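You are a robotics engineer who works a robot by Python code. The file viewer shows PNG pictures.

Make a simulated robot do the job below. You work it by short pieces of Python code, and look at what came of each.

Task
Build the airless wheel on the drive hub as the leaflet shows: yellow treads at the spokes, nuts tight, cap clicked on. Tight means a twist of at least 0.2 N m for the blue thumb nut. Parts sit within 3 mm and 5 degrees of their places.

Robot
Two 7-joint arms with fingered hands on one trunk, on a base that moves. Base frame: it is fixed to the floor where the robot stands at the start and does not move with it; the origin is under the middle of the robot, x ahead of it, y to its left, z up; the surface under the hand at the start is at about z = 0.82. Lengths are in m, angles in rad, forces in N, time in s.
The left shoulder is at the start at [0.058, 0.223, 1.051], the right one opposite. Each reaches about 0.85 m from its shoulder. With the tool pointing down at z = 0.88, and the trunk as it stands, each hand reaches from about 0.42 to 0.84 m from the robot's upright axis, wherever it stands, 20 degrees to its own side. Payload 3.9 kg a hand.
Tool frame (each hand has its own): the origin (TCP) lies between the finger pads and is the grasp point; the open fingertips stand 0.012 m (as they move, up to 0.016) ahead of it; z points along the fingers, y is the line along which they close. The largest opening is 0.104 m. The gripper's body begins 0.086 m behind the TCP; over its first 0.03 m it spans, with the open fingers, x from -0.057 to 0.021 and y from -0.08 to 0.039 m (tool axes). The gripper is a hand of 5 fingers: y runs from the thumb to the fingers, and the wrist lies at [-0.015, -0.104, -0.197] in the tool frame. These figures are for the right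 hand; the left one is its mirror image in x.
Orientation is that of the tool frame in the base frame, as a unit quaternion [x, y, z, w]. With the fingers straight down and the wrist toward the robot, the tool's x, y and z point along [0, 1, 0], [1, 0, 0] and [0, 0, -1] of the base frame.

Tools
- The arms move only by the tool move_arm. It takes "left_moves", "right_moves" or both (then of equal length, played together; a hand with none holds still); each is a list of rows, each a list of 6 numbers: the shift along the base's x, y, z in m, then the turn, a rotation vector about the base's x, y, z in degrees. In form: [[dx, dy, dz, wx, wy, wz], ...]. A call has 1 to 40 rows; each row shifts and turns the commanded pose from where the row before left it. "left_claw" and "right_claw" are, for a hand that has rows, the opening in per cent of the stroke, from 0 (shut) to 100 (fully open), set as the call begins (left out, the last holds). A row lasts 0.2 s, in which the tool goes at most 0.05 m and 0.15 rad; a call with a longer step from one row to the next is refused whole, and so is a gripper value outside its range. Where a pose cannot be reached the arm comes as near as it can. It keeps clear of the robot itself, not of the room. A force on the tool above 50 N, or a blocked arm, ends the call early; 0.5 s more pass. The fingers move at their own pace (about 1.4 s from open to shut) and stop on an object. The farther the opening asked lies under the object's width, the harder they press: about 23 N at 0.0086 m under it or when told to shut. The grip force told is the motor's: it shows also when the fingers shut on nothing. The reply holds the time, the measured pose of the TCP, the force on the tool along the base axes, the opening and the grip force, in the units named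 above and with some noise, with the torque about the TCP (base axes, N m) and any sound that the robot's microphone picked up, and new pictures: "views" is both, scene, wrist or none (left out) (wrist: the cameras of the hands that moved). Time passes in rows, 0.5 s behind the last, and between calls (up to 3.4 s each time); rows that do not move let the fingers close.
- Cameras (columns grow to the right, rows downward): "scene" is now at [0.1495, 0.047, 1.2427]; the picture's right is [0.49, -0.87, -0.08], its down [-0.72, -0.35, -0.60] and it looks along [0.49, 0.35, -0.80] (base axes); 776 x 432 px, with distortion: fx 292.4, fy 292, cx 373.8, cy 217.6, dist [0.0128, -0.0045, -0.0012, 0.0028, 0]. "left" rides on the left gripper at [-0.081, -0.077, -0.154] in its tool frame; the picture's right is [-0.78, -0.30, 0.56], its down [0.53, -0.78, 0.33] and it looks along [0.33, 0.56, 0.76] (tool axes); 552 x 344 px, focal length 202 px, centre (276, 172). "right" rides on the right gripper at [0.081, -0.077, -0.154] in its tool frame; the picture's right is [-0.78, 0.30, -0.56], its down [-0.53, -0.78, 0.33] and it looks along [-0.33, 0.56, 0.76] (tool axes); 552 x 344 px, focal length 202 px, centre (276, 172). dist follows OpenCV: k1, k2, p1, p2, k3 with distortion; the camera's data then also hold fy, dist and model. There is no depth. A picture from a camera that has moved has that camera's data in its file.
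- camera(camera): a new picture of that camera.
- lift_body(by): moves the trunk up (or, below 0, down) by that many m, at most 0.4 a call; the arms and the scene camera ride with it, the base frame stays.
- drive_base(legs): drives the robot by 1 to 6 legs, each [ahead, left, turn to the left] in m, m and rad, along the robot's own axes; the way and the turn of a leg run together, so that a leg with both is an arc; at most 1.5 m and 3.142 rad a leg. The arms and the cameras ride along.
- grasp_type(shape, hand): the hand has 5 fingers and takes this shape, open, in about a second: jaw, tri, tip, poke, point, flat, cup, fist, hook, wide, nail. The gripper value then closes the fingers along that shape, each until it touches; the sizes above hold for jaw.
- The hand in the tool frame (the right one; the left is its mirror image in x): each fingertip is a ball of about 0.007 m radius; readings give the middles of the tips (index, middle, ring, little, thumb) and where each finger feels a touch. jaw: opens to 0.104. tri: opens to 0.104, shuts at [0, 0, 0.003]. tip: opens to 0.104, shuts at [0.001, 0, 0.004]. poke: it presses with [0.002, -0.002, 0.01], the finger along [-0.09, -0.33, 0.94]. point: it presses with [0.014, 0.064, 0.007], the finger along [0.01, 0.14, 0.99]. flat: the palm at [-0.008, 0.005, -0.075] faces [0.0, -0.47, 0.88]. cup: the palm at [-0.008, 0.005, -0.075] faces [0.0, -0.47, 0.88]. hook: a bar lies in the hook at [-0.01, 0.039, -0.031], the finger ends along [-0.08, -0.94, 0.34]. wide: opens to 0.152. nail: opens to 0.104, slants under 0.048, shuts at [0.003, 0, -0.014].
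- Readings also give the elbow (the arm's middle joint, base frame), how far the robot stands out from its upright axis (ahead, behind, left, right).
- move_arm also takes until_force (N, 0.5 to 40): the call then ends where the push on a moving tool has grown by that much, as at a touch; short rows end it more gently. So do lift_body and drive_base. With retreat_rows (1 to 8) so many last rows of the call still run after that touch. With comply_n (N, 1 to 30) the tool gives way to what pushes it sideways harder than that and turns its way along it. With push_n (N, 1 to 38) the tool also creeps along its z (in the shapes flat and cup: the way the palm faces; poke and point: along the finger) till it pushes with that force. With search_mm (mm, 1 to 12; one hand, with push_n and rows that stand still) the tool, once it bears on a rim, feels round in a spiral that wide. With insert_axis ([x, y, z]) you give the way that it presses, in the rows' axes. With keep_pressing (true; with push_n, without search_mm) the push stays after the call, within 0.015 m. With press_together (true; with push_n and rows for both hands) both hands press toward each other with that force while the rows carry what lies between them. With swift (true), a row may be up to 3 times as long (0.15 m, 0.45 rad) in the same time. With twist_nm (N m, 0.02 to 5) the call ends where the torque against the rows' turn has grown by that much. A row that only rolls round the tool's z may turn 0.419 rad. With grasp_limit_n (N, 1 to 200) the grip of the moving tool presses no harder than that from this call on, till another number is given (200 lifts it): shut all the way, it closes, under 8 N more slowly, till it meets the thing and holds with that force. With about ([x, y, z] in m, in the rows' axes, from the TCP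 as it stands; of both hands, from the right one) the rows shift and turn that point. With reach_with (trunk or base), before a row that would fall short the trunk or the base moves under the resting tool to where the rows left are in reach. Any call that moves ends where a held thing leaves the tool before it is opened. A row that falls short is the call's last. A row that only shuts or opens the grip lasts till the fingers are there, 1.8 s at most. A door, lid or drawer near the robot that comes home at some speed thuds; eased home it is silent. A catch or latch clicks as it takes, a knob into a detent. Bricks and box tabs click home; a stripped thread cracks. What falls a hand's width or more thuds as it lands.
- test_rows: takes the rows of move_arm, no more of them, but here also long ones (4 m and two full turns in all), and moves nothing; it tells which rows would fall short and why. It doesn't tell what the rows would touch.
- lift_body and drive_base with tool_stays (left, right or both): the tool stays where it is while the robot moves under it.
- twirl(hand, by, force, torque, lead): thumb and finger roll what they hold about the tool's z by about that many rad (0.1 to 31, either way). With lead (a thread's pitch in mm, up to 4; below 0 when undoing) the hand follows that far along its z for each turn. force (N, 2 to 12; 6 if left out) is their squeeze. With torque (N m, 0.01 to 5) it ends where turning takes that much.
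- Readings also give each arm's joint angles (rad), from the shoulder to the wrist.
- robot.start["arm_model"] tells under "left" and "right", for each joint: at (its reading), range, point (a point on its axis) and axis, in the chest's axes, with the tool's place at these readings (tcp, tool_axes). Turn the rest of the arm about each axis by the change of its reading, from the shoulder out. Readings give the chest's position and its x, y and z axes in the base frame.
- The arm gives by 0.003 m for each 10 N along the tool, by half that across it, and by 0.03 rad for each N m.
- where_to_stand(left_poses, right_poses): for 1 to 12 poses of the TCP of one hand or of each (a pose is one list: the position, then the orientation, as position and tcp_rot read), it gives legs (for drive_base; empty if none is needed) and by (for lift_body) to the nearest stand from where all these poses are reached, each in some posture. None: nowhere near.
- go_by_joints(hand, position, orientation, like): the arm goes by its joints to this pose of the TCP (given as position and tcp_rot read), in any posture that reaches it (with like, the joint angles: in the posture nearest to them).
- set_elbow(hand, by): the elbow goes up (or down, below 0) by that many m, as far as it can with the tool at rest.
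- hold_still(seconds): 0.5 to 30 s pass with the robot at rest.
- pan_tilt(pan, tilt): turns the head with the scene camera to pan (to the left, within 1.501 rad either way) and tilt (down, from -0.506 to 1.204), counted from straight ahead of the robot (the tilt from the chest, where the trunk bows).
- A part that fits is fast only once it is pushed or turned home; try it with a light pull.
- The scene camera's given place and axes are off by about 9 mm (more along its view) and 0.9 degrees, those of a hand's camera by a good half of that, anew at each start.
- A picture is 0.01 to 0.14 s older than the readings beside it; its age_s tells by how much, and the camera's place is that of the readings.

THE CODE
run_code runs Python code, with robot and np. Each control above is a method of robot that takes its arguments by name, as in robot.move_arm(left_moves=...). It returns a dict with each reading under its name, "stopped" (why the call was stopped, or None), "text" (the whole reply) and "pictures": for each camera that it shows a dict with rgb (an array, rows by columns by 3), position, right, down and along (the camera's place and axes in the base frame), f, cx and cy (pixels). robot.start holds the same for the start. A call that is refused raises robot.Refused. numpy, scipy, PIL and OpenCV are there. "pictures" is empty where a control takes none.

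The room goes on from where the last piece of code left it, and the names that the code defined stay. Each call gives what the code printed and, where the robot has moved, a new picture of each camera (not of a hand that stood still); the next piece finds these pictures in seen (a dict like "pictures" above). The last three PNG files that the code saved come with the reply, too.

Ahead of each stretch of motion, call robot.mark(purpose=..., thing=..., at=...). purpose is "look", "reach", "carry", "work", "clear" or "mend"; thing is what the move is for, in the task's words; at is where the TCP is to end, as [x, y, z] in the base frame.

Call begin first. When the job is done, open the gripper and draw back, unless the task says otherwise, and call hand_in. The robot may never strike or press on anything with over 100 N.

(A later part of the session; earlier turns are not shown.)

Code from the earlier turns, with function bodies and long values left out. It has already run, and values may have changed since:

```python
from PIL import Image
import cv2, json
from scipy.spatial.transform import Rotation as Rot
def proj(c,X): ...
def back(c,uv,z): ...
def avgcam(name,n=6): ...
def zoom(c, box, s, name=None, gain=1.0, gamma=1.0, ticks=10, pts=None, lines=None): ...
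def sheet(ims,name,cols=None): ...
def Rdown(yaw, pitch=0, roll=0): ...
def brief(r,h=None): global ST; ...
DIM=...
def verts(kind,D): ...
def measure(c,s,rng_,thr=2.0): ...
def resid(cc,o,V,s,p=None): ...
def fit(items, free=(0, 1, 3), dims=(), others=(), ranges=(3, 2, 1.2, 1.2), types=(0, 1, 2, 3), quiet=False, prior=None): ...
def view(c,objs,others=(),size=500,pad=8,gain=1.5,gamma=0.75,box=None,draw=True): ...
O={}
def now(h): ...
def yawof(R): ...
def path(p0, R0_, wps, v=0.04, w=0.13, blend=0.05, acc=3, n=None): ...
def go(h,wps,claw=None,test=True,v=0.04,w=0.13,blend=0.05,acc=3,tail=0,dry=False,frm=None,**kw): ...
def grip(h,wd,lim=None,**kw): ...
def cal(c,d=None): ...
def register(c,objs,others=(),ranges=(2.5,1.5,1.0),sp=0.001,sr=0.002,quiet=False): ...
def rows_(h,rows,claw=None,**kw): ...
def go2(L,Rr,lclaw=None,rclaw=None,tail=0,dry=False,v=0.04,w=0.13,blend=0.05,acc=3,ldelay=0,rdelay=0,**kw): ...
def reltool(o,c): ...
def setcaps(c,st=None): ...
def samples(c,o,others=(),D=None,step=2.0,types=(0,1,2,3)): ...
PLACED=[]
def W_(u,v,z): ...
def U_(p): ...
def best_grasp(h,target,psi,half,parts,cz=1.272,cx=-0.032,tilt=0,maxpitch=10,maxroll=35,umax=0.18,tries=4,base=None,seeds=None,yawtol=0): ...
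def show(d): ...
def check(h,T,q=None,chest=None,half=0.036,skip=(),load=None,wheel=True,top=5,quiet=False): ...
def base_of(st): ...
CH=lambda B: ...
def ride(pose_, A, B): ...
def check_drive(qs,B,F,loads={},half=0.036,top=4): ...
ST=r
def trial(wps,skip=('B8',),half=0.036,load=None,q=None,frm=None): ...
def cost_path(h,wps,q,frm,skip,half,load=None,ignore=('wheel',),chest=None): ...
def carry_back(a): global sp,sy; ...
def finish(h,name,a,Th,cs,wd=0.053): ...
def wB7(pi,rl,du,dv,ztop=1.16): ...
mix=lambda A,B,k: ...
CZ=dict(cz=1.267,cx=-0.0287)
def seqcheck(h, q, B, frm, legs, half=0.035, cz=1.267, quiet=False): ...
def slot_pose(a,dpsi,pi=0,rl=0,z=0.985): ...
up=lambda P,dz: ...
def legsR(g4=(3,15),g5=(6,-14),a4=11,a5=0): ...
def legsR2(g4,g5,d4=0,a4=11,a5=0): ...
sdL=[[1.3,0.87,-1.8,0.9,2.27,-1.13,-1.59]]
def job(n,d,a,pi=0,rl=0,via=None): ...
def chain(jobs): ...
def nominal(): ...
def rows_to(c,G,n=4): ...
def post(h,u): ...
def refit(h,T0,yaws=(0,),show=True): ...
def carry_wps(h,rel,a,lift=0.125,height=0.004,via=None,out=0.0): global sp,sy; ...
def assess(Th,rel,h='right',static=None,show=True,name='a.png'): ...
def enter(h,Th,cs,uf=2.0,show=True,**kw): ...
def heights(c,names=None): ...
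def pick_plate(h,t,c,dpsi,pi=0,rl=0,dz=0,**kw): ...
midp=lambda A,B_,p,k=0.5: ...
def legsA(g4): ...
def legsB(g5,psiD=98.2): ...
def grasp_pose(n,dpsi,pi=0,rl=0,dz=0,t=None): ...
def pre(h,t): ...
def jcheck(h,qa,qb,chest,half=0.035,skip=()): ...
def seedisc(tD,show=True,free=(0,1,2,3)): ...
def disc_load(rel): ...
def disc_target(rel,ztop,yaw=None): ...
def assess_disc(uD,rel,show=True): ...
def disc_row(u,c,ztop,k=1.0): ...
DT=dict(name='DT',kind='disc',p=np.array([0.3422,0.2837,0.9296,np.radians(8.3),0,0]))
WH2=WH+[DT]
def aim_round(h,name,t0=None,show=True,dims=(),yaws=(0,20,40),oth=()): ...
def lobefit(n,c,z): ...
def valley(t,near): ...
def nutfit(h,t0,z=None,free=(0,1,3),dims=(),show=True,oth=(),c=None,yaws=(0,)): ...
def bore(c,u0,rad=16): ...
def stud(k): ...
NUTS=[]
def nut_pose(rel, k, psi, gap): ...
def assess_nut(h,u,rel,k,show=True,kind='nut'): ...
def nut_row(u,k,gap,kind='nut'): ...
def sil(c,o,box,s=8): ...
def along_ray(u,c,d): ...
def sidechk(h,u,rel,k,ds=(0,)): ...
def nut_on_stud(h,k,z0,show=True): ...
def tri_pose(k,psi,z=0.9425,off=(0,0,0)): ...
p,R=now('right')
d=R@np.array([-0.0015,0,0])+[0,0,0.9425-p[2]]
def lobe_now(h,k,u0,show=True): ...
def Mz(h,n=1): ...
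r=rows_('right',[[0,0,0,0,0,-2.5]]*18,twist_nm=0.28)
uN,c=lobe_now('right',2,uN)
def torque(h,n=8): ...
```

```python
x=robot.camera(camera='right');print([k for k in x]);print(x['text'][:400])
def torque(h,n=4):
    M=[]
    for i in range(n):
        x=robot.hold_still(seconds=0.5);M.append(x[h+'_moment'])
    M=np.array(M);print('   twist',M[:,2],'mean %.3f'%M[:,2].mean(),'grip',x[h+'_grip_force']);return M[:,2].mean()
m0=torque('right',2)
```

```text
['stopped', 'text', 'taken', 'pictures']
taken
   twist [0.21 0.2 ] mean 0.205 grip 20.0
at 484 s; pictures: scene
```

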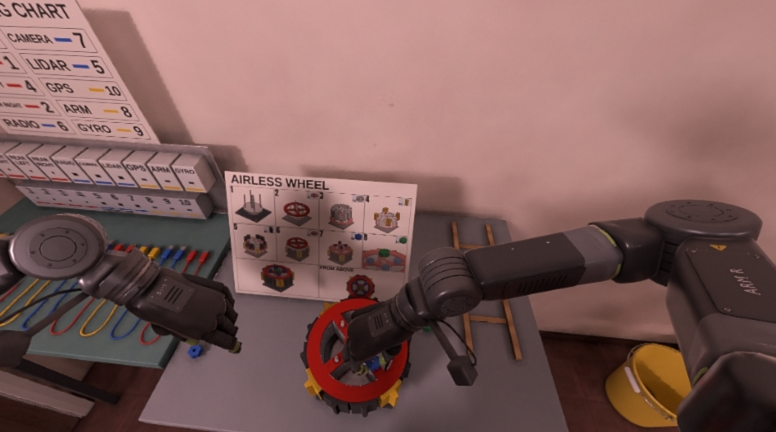

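```python
r=rows_('right',[[0,0,0,0,0,-2.5]]*10,claw=0.0,grasp_limit_n=24,twist_nm=0.1);print(np.array(r['right_fingertips'])[[0,1,4]])
m1=torque('right',1);uN,c=lobe_now('right',2,uN)
```

```text
t 486.9 stopped stopped in row 8 (right hand): the torque grew by the amount asked; the commanded pose is now the measured one base [0.0835, 0.1964, 0.361] chest [0.0555, 0.1841, 1.2719]
right p [0.3147, 0.2477, 0.9414] F [-2.7, -1.7, 0.7] M [0.02, 0.02, 0.24] w 0.0151 gf 23.0 q [1.138, 0.78, -1.688, 2.382, 0.864, -0.887, 0.321]
   right_touch : [[0.0075, 0.0118, 0.0047], [-0.0078, 0.0117, 0.0036], None, None, [-0.0001, -0.0109, 0.0012]]
   right joints allow a turn about the tool's z of : [0.524, -4.014]
   stopped in row 8 (right hand) : the torque grew by the amount asked; the commanded pose is now the measured one
  at [0.3143 0.2476 0.9428] yaw 100.06 tilt [0.07 0.2 ]
[[ 0.0096  0.0154  0.0037]
 [-0.0108  0.0163  0.0041]
 [-0.0017 -0.0156  0.0025]]
   twist [0.24] mean 0.240 grip 22.8
   lobe yaw 1.5 score 0.31 hand yaw 100.0 in tool [-0.5  2.4 -2.5]
at 487 s; pictures: scene, right, a.png
```

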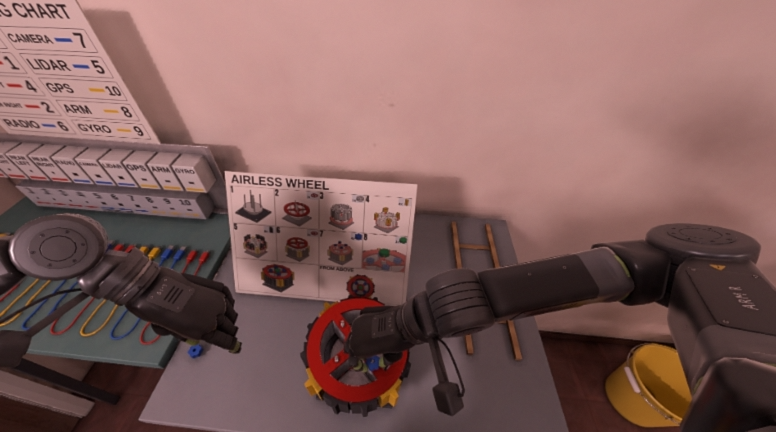

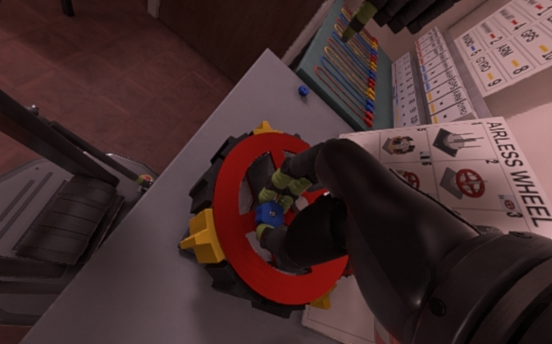

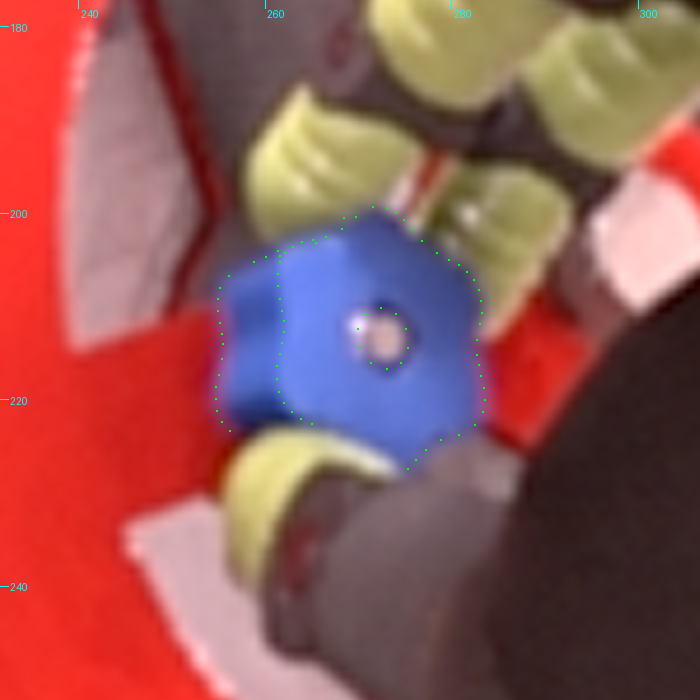

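```python
r=rows_('right',[[0.0002,0,0.0002,0,0,-2.5]]*5+[[0]*6],twist_nm=0.15);print(np.array(r['right_fingertips'])[[0,1,4]])
m1=torque('right',1);uN,c=lobe_now('right',2,uN)
```

```text
t 490.0 stopped None base [0.0835, 0.1963, 0.361] chest [0.0558, 0.1834, 1.2733]
right p [0.3144, 0.2478, 0.9418] F [-4.2, -1.0, -0.2] M [-0.01, -0.01, 0.37] w 0.0157 gf 22.6 q [1.037, 0.771, -1.628, 2.44, 0.654, -1.028, 0.599]
   right_touch : [[0.0074, 0.0117, 0.0029], [-0.0072, 0.0124, 0.0037], None, None, [-0.0003, -0.0113, 0.0034]]
   right joints allow a turn about the tool's z of : [0.349, -4.189]
  at [0.3139 0.2471 0.9414] yaw 87.5 tilt [0.07 0.43]
[[ 0.0087  0.0149  0.0032]
 [-0.0108  0.0163  0.0041]
 [-0.0017 -0.0156  0.0025]]
   twist [0.3] mean 0.300 grip 23.3
   lobe yaw 50.9 score 0.3 hand yaw 87.5 in tool [ 0.3  1.8 -3.4]
at 491 s; pictures: scene, right, a.png
```

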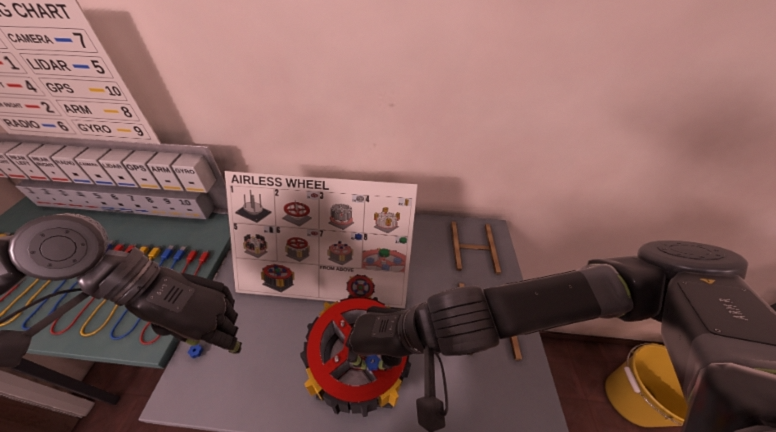

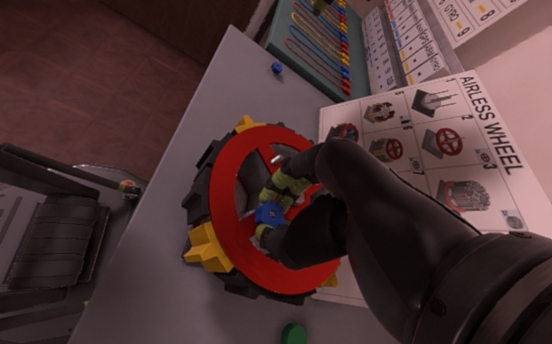

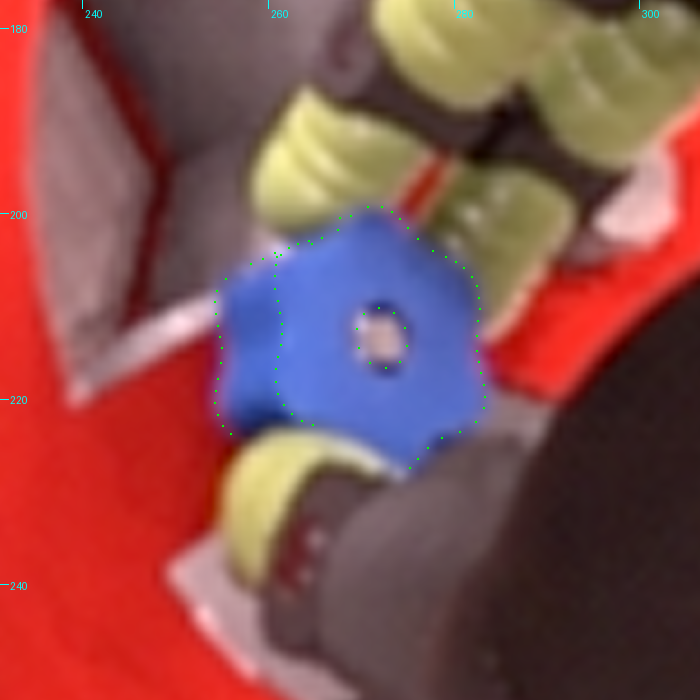

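```python
def seat_nut(name,k,u):
    o=O[name];o['p']=np.r_[stud(k)[:2],0.9453,u['p'][3],0,0];o['done']=True
    if not any(o is x for x in NUTS):NUTS.append(o)
seat_nut('N1',2,uN)
for n in ('N2','N3','N4'):O[n]['p'][2]=0.8355
pR,RR=now('right');robot.mark(purpose='clear',thing='blue thumb nut',at=[float(x) for x in W_(0.46,-0.01,1.0)])
r=grip('right',0.036)
pL,RL=now('left');GN=(O['N2']['p'][:3]-[0,0,0.002],Rdown(-110))
wr=[(pR+[0.003,0.003,0.012],Rdown(97)),(pR+[0.025,-0.02,0.045],Rdown(110)),(W_(0.46,-0.01,1.0),Rdown(125))];wl=[up(GN,0.08),up(GN,0.03)]
rows,T=path(pR,RR,wr,blend=0.02);check('right',T,wheel=False,half=0.026)
rows,T=path(pL,RL,wl+[GN],blend=0.02);check('left',T,skip=('N2',),half=0.027)
robot.mark(purpose='reach',thing='blue thumb nut',at=[float(x) for x in GN[0]])
r=go2(wl,wr,lclaw=0.038,blend=0.02,tail=1)
def aim_nut(h,name,t0=None,show=True,oth=()):
    c=setcaps(avgcam(h,5));cc=cal(c);t0=dict(t0 or O[name]);t0['p']=t0['p'].copy();t0['p'][:3]=back(cc,bore(c,proj(cc,t0['p'][:3]),14),t0['p'][2])
    t,rel,c=nutfit(h,t0,c=c,yaws=(0,20,40),show=show,oth=oth);print('  ',name,np.round(t['p'][:3],4),'lobe yaw',round(np.degrees(t['p'][3])%60,1));return t,rel,c
tN,rel,c=aim_nut('left','N2')
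```

```text
t 492.1 stopped None base [0.0835, 0.1963, 0.361] chest [0.0571, 0.1856, 1.2725]
right p [0.3166, 0.2484, 0.9434] F [-0.5, -0.2, -0.5] M [-0.04, 0.0, -0.02] w 0.0363 gf 0.1 q [1.037, 0.771, -1.623, 2.442, 0.651, -1.037, 0.611]
   left_mean force : [0.03, -0.11, 0.04]
   right_mean force : [-1.35, -0.25, -1.1]
   right joints allow a turn about the tool's z of : [0.349, -4.189]
[[ 0.0094  0.0246  0.0043]
 [-0.008   0.0252  0.0039]
 [ 0.0008 -0.0257  0.003 ]]
 check right [(113, 'tip-table', 1), (132, 'hand-table', 0), (149, 'hand-leaflet', 8), (156, 'tip-K', 7), (165, 'tip-leaflet', 8)] ikerr 0.0 q_end [ 1.39  1.34 -1.61  2.04  2.06 -1.15 -1.3 ] margin 0.07 j 4
 check left [(2, 'tip-table', 9), (4, 'hand-bench', 9), (6, 'tip-bench', 9), (22, 'hand-table', 9), (107, 'tip-wheel', 0)] ikerr 0.0 q_end [ 1.25  1.03 -1.91  1.42  2.15 -1.22 -2.16] margin 0.27 j 4
t 495.3 stopped None base [0.0835, 0.1963, 0.361] chest [0.0564, 0.1845, 1.2702]
left p [0.2802, 0.6275, 0.8609] F [-0.2, 0.4, 0.7] M [-0.02, 0.01, -0.01] w 0.0384 gf 0.1 q [1.306, 1.075, -1.885, 1.485, 2.133, -1.274, -2.105]
right p [0.4567, 0.0563, 0.9991] F [-0.3, -0.5, -0.5] M [0.0, 0.01, 0.01] w 0.0363 gf 0.1 q [1.361, 1.337, -1.583, 2.039, 2.059, -1.155, -1.306]
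   left joints allow a turn about the tool's z of : [1.745, -1.396]
   right joints allow a turn about the tool's z of : [1.396, -2.618]
   left err mm [ 0.8  0.3 -1.9] rot [ 0.    0.12 -0.05]
   right err mm [ 1.   0.5 -1.2] rot [ 0.28 -0.16  0.13]
   in tool [-2.  -0.6 26.1] axis in tool (deg) [-0.1  0. ] lobe-hand 55.8 score 0.2 {}
   N2 [0.2778 0.6285 0.8355] lobe yaw 5.8
at 495 s; pictures: scene, right, left, a.png
```

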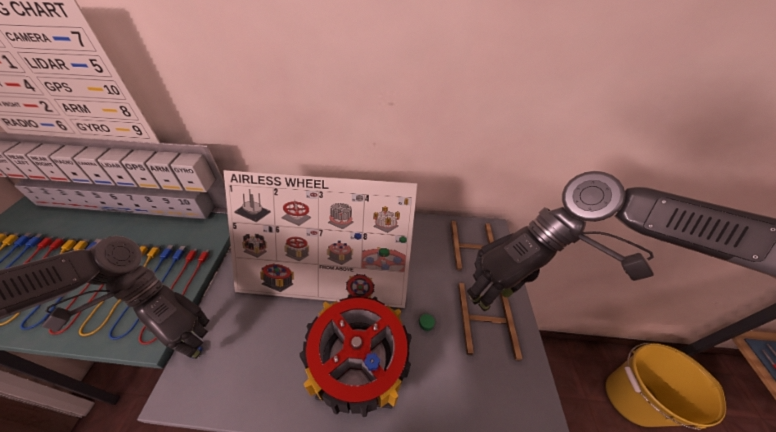

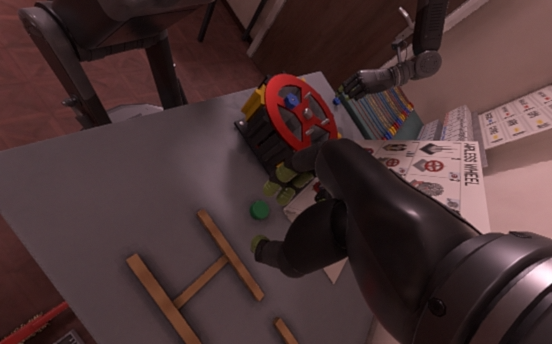

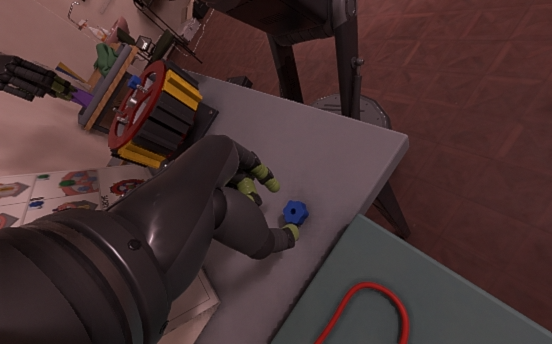

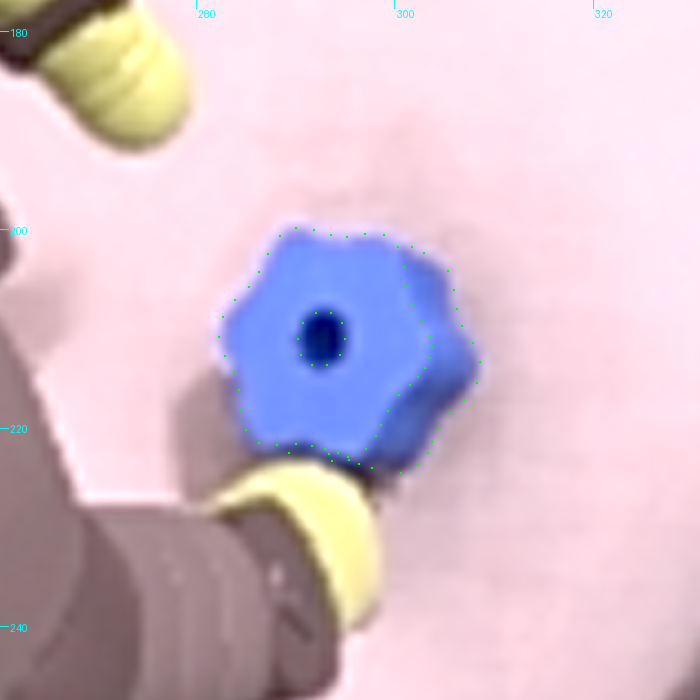

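```python
def pick_nut(h,name,tN,c,psi,pi=0,rl=0,uf=3):
    R=Rdown(psi,pi,rl);G=(tN['p'][:3]+[0,0,-0.0055]-0.0035*R[:,2]-R[:,1]*0.0012,R)
    r=rows_(h,rows_to(c,G,n=6),until_force=uf)
    u,rel,c=aim_nut(h,name,t0=tN,show=False)
    if abs(rel[0][0])>0.0045 or abs(rel[0][1])>0.0055 or r['stopped']:print('CHECK');return None
    r=rows_(h,[[0]*6]*6,claw=0.012,grasp_limit_n=7);print(np.array(r[h+'_fingertips'])[[0,4]])
    u,rel,c=aim_nut(h,name,t0=u);return u,rel
psi=valley(tN,-140);rows,T=path(*now('left'),[(tN['p'][:3]-[0,0,0.002],Rdown(psi))]);check('left',T,skip=('N2',),half=0.027)
res=pick_nut('left','N2',tN,c,psi)
if res:uN,relN=res
```

```text
check left [(2, 'tip-table', 7), (14, 'hand-bench', 3), (14, 'tip-bench', 3), (22, 'hand-table', 7), (110, 'arm-leaflet', 7)] ikerr 0.0 q_end [ 1.3   0.9  -1.95  1.4   1.95 -1.45 -2.49] margin 0.52 j 7
t 497.1 stopped None base [0.0835, 0.1963, 0.361] chest [0.0571, 0.1833, 1.2735]
left p [0.2788, 0.6289, 0.8322] F [0.2, 0.5, 0.0] M [0.02, 0.02, -0.01] w 0.0384 gf 0.0 q [1.281, 0.901, -1.932, 1.403, 1.934, -1.447, -2.485]
   left joints allow a turn about the tool's z of : [1.047, -1.92]
  at [0.2789 0.6271 0.8343] yaw -144.41 tilt [ 0.02 -0.22]
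   in tool [-1.2 -0.7 -1.2] axis in tool (deg) [ 0.1 -0.2] lobe-hand 31.5 score 0.24 {}
   N2 [0.2788 0.6284 0.8355] lobe yaw 7.1
t 498.9 stopped None base [0.0835, 0.1963, 0.361] chest [0.0571, 0.1833, 1.2735]
left p [0.2778, 0.628, 0.8318] F [0.4, -0.3, -0.7] M [0.04, 0.0, -0.02] w 0.023 gf 3.6 q [1.283, 0.899, -1.93, 1.401, 1.936, -1.447, -2.484]
   left_mean force : [-0.03, -0.23, 0.23]
   left_touch : [[-0.0007, 0.0126, 0.0041], None, None, None, [-0.0003, -0.0126, 0.0025]]
   right_mean force : [-0.13, -0.01, 0.06]
   left joints allow a turn about the tool's z of : [1.047, -1.92]
  at [0.2788 0.6269 0.8347] yaw -144.29 tilt [-0.03 -0.15]
[[ 0.      0.0186  0.0035]
 [-0.0002 -0.02    0.0031]]
   in tool [-0.9  0.  -0.8] axis in tool (deg) [ 0.1 -0.1] lobe-hand 30.5 score 0.22 {}
   N2 [0.2783 0.6276 0.8355] lobe yaw 6.2
at 499 s; pictures: scene, left, a.png
```

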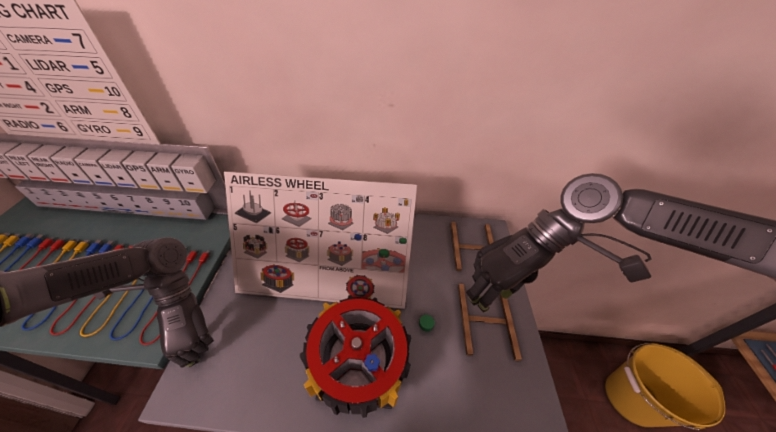

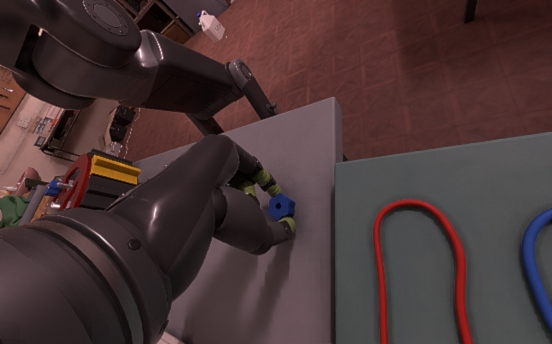

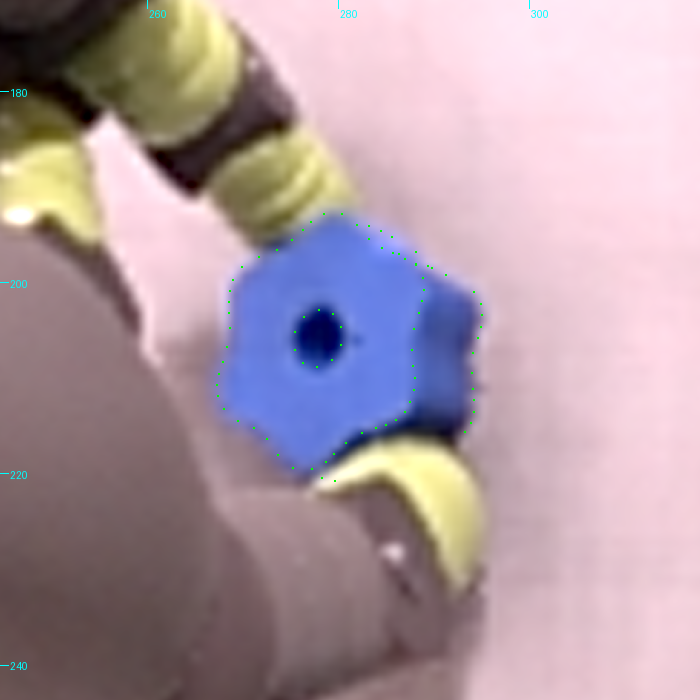

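```python
NF=0.0155
def nut_pose(rel,k,psi,gap):
    R=Rdown(psi);ax=R@rel[1][:,2];R=Rot.from_rotvec(np.cross(ax,[0,0,1.])).as_matrix()@R
    return stud(k)+[0,0,gap+NF]-R@rel[0],R
def depthchk(u,cs,k,ds=(-0.002,0,0.002)):
    ims=[];n=0
    for x in cs[1:]:
        m=u['p'][:3]-[0,0,0.008];dd=(m-x['position'])@x['along'];q=proj(cal(x),m);s=0.026*x['f']/max(dd,0.05)
        if dd<0.05 or not(0<q[0]<x['rgb'].shape[1] and 0<q[1]<x['rgb'].shape[0]):continue
        box=np.array([q[0]-s,q[1]-s,q[0]+s,q[1]+s]);S=int(round(200/s))
        for d in ds:
            v=along_ray(u,cs[0],d);I=np.array(zoom(x,box,S,None,2.6,0.75,0));M=sil(x,v,box,S)[:I.shape[0],:I.shape[1]]
            cn,_=cv2.findContours(M,cv2.RETR_EXTERNAL,cv2.CHAIN_APPROX_NONE);cv2.drawContours(I,cn,-1,(0,255,0),1)
            s_=(proj(cal(x),np.array([stud(k),stud(k)-[0,0,0.015]]))-box[:2])*S;cv2.line(I,tuple(int(a) for a in s_[0]),tuple(int(a) for a in s_[1]),(255,255,0),1);ims.append(Image.fromarray(I))
    sheet(ims,'b.png',cols=len(ds))
    for d in ds:print('   ',d,np.round((along_ray(u,cs[0],d)['p'][:3]-stud(k)-[0,0,NF])*1000,1))
p0,R0=now('left');pt,Rt=nut_pose(relN,1,-127,0.004)
w=[(p0+[0,0,0.05],R0),(np.array([0.29,0.48,0.99]),Rt),(pt+[0,0,0.028],Rt),(pt,Rt)]
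rows,T=path(p0,R0,w,blend=0.03);o,Q,E=check('left',T,skip=('N2',),half=0.018,top=5)
robot.mark(purpose='carry',thing='blue thumb nut',at=[float(x) for x in pt-[0,0,0.016]])
r=go('left',w,blend=0.03,tail=1)
uN,relN,cs=sidechk('left',uN,relN,1);depthchk(uN,cs,1)
```

```text
check left [(3, 'tip-table', 0), (7, 'tip-wheel', 13), (23, 'hand-table', 0), (25, 'hand-bench', 0), (26, 'hand-wheel', 13)] ikerr 0.0 q_end [ 1.47  0.51 -1.83  1.97  2.01 -1.08 -1.32] margin 0.49 j 6
t 502.8 stopped None base [0.0835, 0.1963, 0.361] chest [0.0578, 0.183, 1.2717]
left p [0.3063, 0.3115, 0.9604] F [-0.1, 0.0, -1.2] M [-0.01, 0.01, 0.02] w 0.0246 gf 3.2 q [1.485, 0.513, -1.848, 1.976, 2.019, -1.066, -1.326]
   left_touch : [[-0.0008, 0.0128, 0.004], None, None, None, [-0.0007, -0.0131, 0.0029]]
   left joints allow a turn about the tool's z of : [2.618, -1.745]
  at [0.306  0.3112 0.9619] err mm [-0.8  1.  -1.3] rot err [0.06 0.2  0.01] rows 14
   top centre minus stud tip mm [-0.74  1.01 20.48] in tool [-0.9  0.5 -0.8] lobe yaw 23.1
    -0.002 [-0.9  2.4  7. ]
    0 [-0.7  1.   5. ]
    0.002 [-0.6 -0.4  3. ]
at 503 s; pictures: scene, left, a.png, b.png
```

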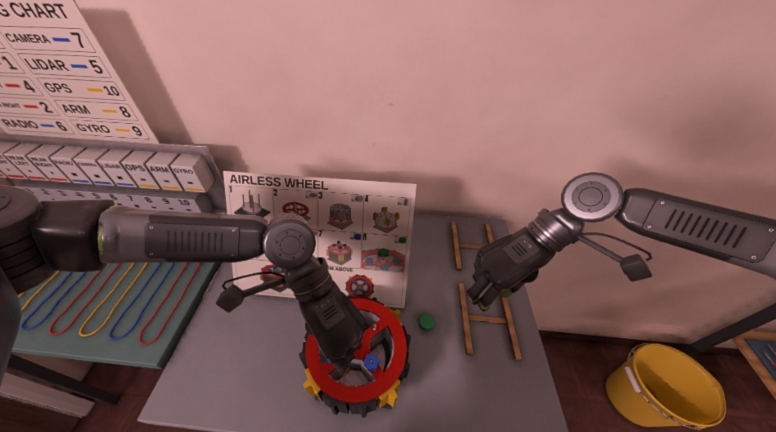

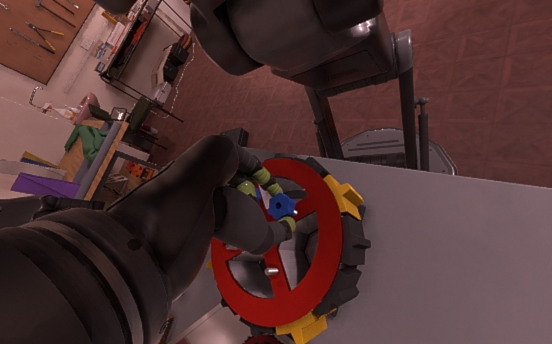

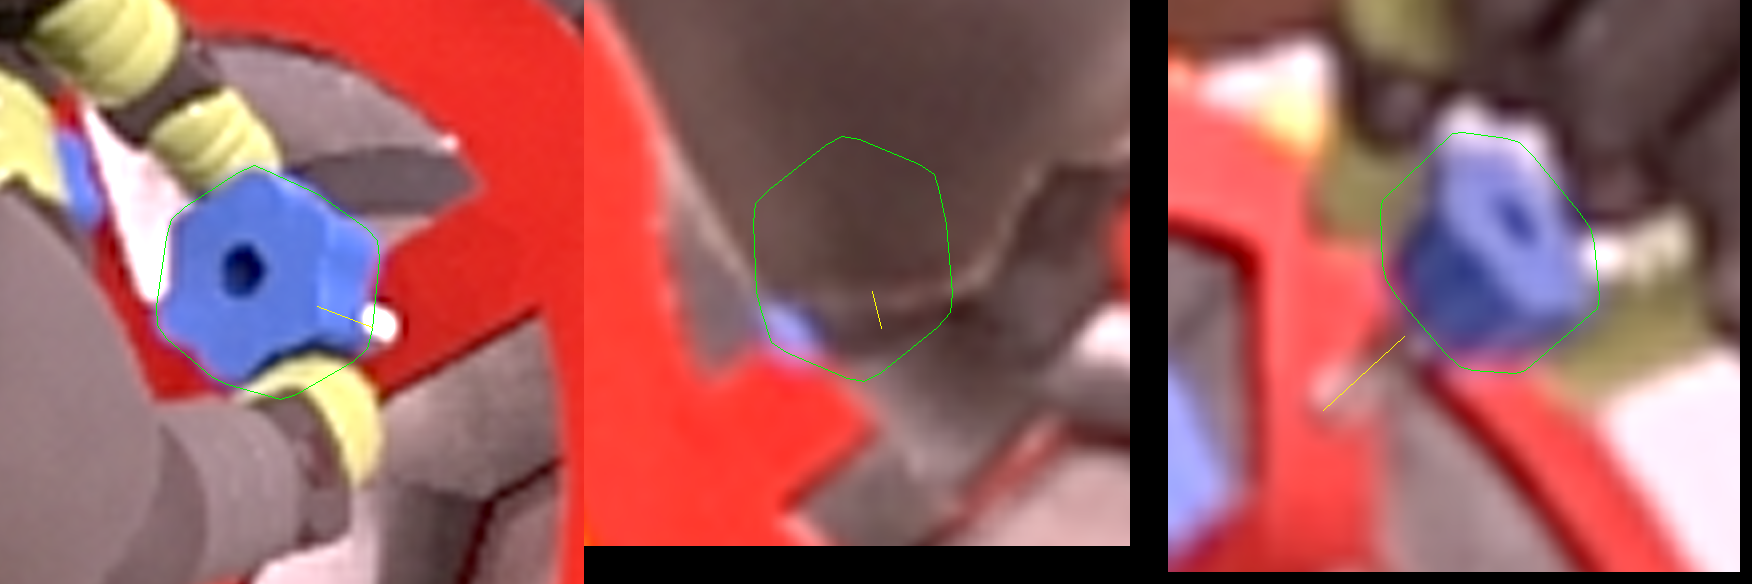

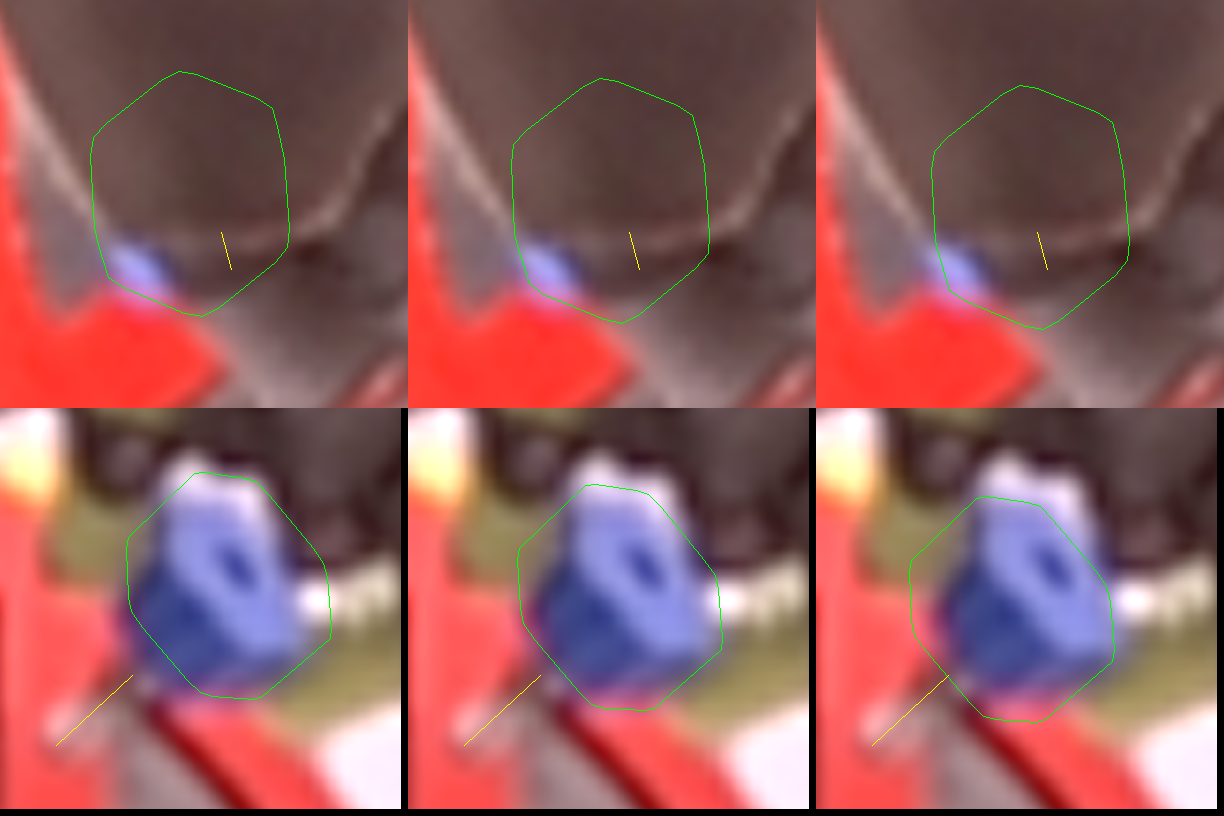

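```python
def nut_down(h,u,cs,k,d=0.0):
    u=along_ray(u,cs[0],d);rel=reltool(u,cs[0]);e=stud(k)+[0,0,NF]-u['p'][:3];z0=now(h)[0][2];dz=min(0,e[2]+0.0025)
    r=rows_(h,[np.r_[e[:2],dz,0,0,0],[0]*6]+[[0,0,-0.001,0,0,0]]*5+[[0,0,-0.0015,0,0,0]]*9,until_force=3.0);print('sank',round((z0-now(h)[0][2])*1000,1),'of',round((-e[2]+0.0105)*1000,1),'expected')
    return sidechk(h,u,rel,k)
uN,relN,cs=nut_down('left',uN,cs,1,-0.0007)
```

```text
t 506.4 stopped stopped in row 15 (left hand): the force on the tool changed by as much as was asked; the commanded pose now lies on the row's line, as far along as the tool got base [0.0835, 0.1964, 0.361] chest [0.0578, 0.1833, 1.2717]
left p [0.3075, 0.3105, 0.9464] F [-0.5, 1.4, 0.8] M [0.0, 0.01, -0.03] w 0.0249 gf 4.4 q [1.452, 0.499, -1.861, 1.951, 1.991, -1.054, -1.337]
   left_touch : [[-0.0019, 0.0124, 0.0035], None, None, None, [-0.0021, -0.0148, 0.003]]
   left joints allow a turn about the tool's z of : [2.618, -2.443]
   stopped in row 15 (left hand) : the force on the tool changed by as much as was asked; the commanded pose now lies on the row's line, as far along as the tool got
  at [0.3065 0.3097 0.9467] yaw -127.07 tilt [ 0.05 -0.01]
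sank 15.2 of 16.2 expected
   top centre minus stud tip mm [0.21 0.77 5.61] in tool [-2.2 -0.3 -1.5] lobe yaw 22.2
at 506 s; pictures: scene, left, a.png
```

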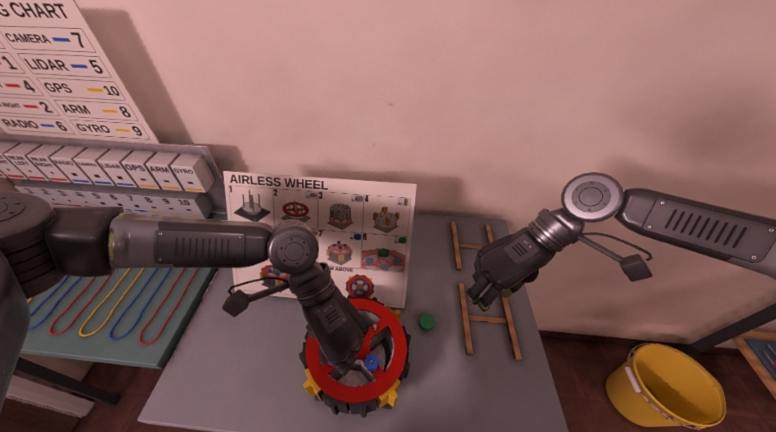

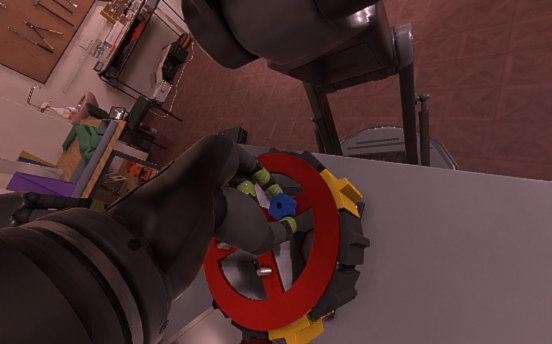

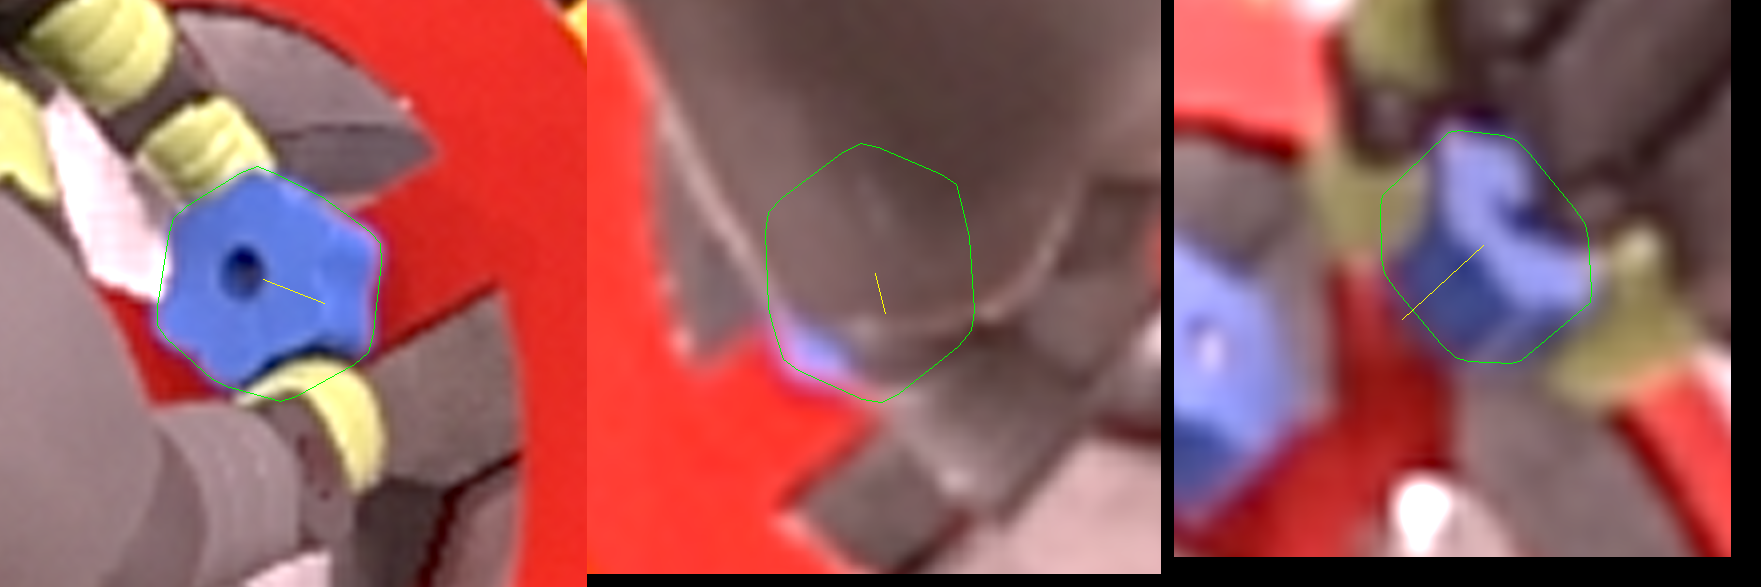

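```python
def run_down(h,k,by=31):
    tips=np.array(ST[h+'_fingertips'])[[0,4]].mean(0);R=now(h)[1];d=R@np.r_[tips[:2],0]
    robot.mark(purpose='work',thing='blue thumb nut',at=[float(x) for x in now(h)[0]-[0,0,0.005]])
    if np.linalg.norm(d)>0.001:rows_(h,[np.r_[d[:2]*0.8,0,0,0,0]])
    r=robot.twirl(hand=h,by=by,force=6,lead=1.3);brief(r,h);print(r['text'][-200:])
    return nut_on_stud(h,k,0.946)
uN,cs=run_down('left',1)
```

```text
t 507.0 stopped None base [0.0835, 0.1963, 0.361] chest [0.0577, 0.183, 1.2717]
left p [0.3073, 0.3113, 0.9457] F [1.0, 0.7, 1.9] M [-0.02, -0.02, 0.0] w 0.023 gf 5.2 q [1.452, 0.503, -1.859, 1.951, 1.991, -1.054, -1.34]
   left_touch : [[-0.0011, 0.0129, 0.0039], None, None, None, [-0.0012, -0.0133, 0.0035]]
   left joints allow a turn about the tool's z of : [2.618, -3.316]
  at [0.3071 0.3115 0.9459] yaw -126.87 tilt [-0.01 -0.02]
t 566.3 stopped None base [0.0836, 0.1963, 0.361] chest [0.0577, 0.1832, 1.2717]
left p [0.3066, 0.311, 0.944] F [0.0, -0.1, 0.0] M [0.0, 0.02, -0.03] w 0.0252 gf 0.1 q [1.447, 0.503, -1.859, 1.95, 1.99, -1.054, -1.342]
   fingers rolled : 19.321
   strokes : 30
6]
chest position: [0.0577, 0.1832, 1.2717]
chest axes: [[0.9369, 0.3495, -0.0012], [-0.3495, 0.9369, 0.0011], [0.0015, -0.0006, 1.0]]
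head pan, tilt: [-0.12, 0.799]
fingers rolled: 19.321
strokes: 30
   top minus stud tip mm [-0.04  0.02  0.62] lobe yaw 35.1 score 0.32 in tool [-0.7  1.5  1.9]
at 566 s; pictures: scene, a.png
```

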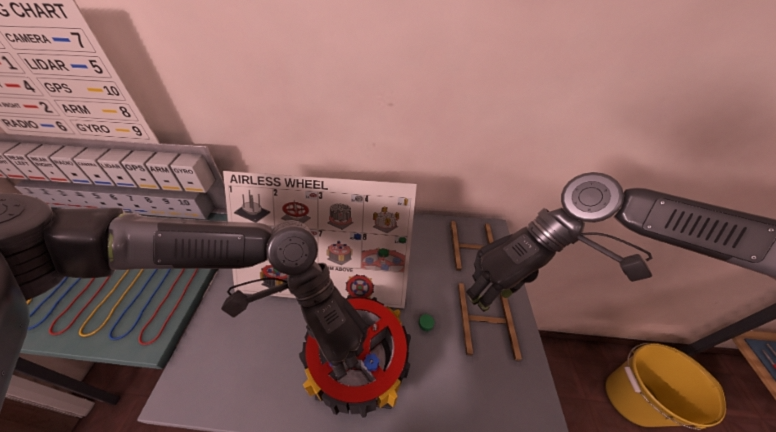

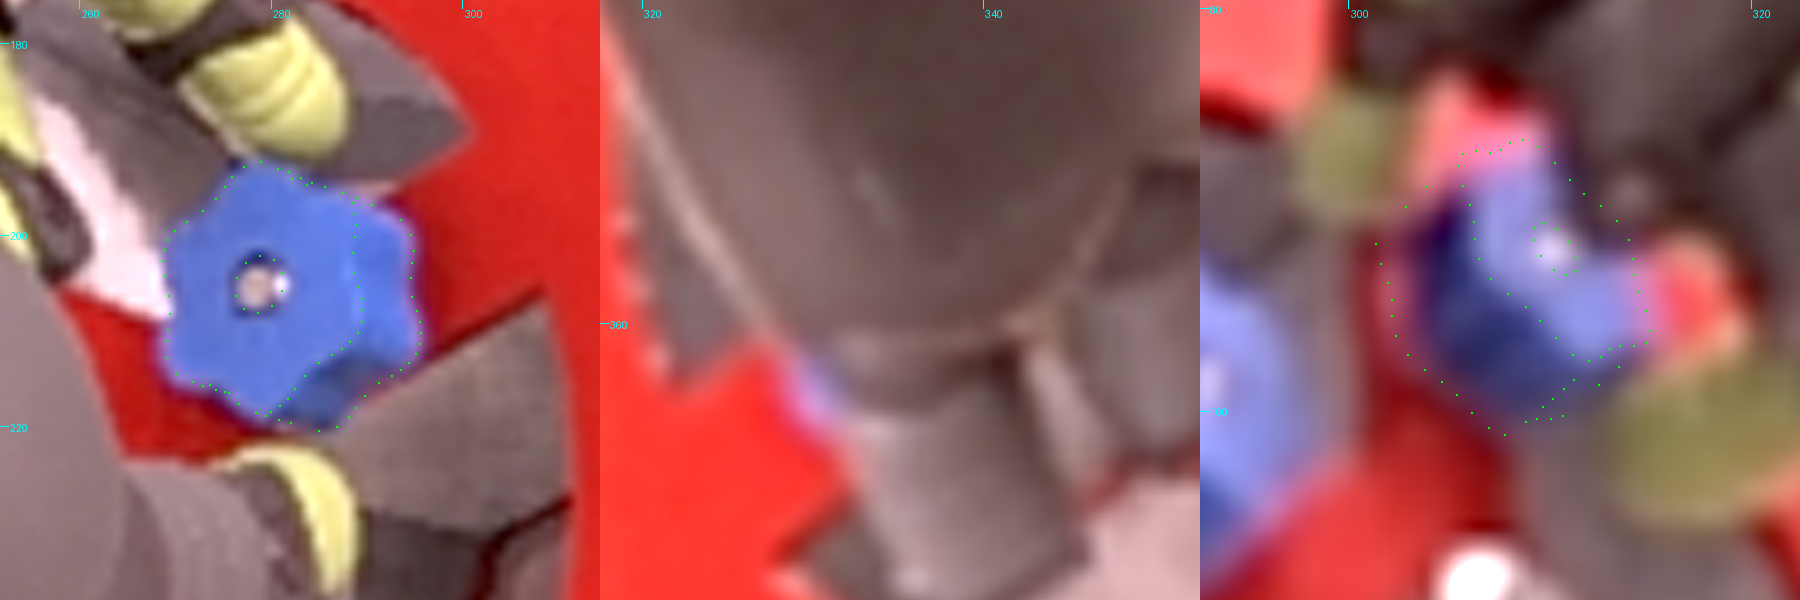

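```python
seat_nut('N2',1,uN)
F2=(0.158,0.30,-25.0);B0=base_of(ST)
pL,RL=now('left');wl=[(pL+[0,0,0.05],RL),ride((np.array([0.41,0.45,1.04]),Rdown(-110)),(0.1413,0.2856,-24.5),B0)]
rows,T=path(pL,RL,wl,blend=0.03);o,QL,E=check('left',T,half=0.022,wheel=False);print(np.round(wl[-1][0],3),yawof(wl[-1][1]))
qR=np.array(ST['right_joint angles']);check_drive({'left':QL[-1],'right':qR},B0,F2)
fl=ride(wl[-1],B0,F2);fr=ride(now('right'),B0,F2);print(np.round(U_(fr[0]),3),yawof(fr[1]))
def tw(k,a,b): return [('to%d'%k,[up(tri_pose(k,a),0.03),tri_pose(k,a)],()),('turn',[tri_pose(k,(a+b)/2),tri_pose(k,b),up(tri_pose(k,b),0.03)],())]
seqcheck('right',qR,F2,fr,tw(1,200,100)+tw(0,200,100)+tw(3,200,100),half=0.022)
Kp=(O['K']['p'][:3]*[1,1,0]+[0,0,0.8335],Rdown(120));seqcheck('right',qR,F2,fr,[('K',[up(Kp,0.1),Kp],('K',))],half=0.03)
for n,psis in (('N4',(-8,-68)),('N3',(-59,-83,-119))):
    for psi in psis:
        print(n,end=' ');show(best_grasp('left',O[n]['p'][:3]-[0,0,0.002],psi,0.026,[],seeds=sdL,tries=1,maxroll=8,maxpitch=8,base=F2,**CZ))
```

```text
check left [(113, 'tip-table', 0), (133, 'hand-table', 0), (179, 'arm-leaflet', 0), (179, 'hand-leaflet', 0), (179, 'tip-leaflet', 0)] ikerr 0.0 q_end [ 1.69  1.46 -1.84  2.31  2.   -1.02 -0.96] margin 0.2 j 4
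[0.246 0.497 1.04 ] -73.24253585509474
 drive [ 0.034  0.127 -0.65 ] [(95, 'left-wheel'), (99, 'left-leaflet'), (113, 'right-wheel'), (154, 'right-leaflet')]
[ 0.322 -0.063  0.998] 87.82869149902992
   to1 0.0 0.3 2 0.11 [(111, 'tip-table', 18), (131, 'hand-table', 18)] [ 1.32 -0.11 -1.77  1.69  1.9  -1.68 -1.95]
   turn 0.0 0.29 4 0.18 [(111, 'tip-table', 0), (130, 'hand-table', 14)] [ 1.31  0.41 -1.69  2.23  1.4  -0.92 -0.26]
   to0 0.0 0.21 6 0.18 [(109, 'arm-leaflet', 17), (111, 'tip-table', 17)] [ 1.34 -0.17 -1.74  1.43  1.9  -1.78 -2.13]
   turn 0.0 0.23 2 0.17 [(104, 'arm-leaflet', 4), (111, 'tip-table', 0)] [ 1.34  0.34 -1.66  2.    1.58 -0.91 -0.46]
   to3 0.0 0.19 6 0.17 [(109, 'arm-leaflet', 17), (111, 'tip-table', 17)] [ 1.35  0.   -1.73  1.54  1.87 -1.8  -2.19]
   turn 0.0 0.21 6 0.15 [(103, 'arm-leaflet', 4), (111, 'tip-table', 0)] [ 1.32  0.52 -1.62  2.02  1.68 -0.97 -0.66]
   K 0.0 0.47 4 0.14 [(2, 'tip-table', 11), (22, 'hand-table', 11)] [ 1.16  0.41 -1.68  1.3   1.95 -1.2  -1.67]
N4 h=left psi=-8 clear=-19 base=(0.158, 0.3, -25.0) pitch=0 roll=0 q=[ 1.34  1.31 -2.09  1.52  0.72 -0.31  1.11] near=[(-19, 'hand-leaflet'), (16, 'arm-panel'), (17, 'arm-leaflet'), (17, 'hand-panel')]
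N4 h=left psi=-68 clear=-25 base=(0.158, 0.3, -25.0) pitch=-8 roll=8 q=[ 1.18  1.23 -1.81  1.2   2.27 -0.63 -1.42] near=[(-21, 'arm-panel'), (-11, 'hand-panel'), (14, 'hand-bench'), (14, 'tip-bench')]
N3 h=left psi=-59 clear=0 base=(0.158, 0.3, -25.0) pitch=-6 roll=2 q=[ 1.44  0.73 -2.17  1.13  2.22 -0.43 -0.75] near=[(0, 'hand-leaflet'), (0, 'hand-wall'), (5, 'arm-leaflet'), (20, 'hand-table')]
N3 h=left psi=-83 clear=12 base=(0.158, 0.3, -25.0) pitch=-8 roll=5 q=[ 1.42  0.66 -2.18  0.97  2.52 -0.65 -1.4 ] near=[(12, 'hand-leaflet'), (12, 'hand-wall'), (16, 'arm-leaflet'), (19, 'arm-wall')]
N3 h=left psi=-119 clear=-20 base=(0.158, 0.3, -25.0) pitch=-8 roll=8 q=[ 1.25  0.57 -1.78  0.65  2.3  -1.14 -2.02] near=[(-16, 'arm-wall'), (-3, 'hand-wall'), (0, 'arm-leaflet'), (19, 'hand-table')]
at 566 s; pictures: none, as the robot has not moved
```

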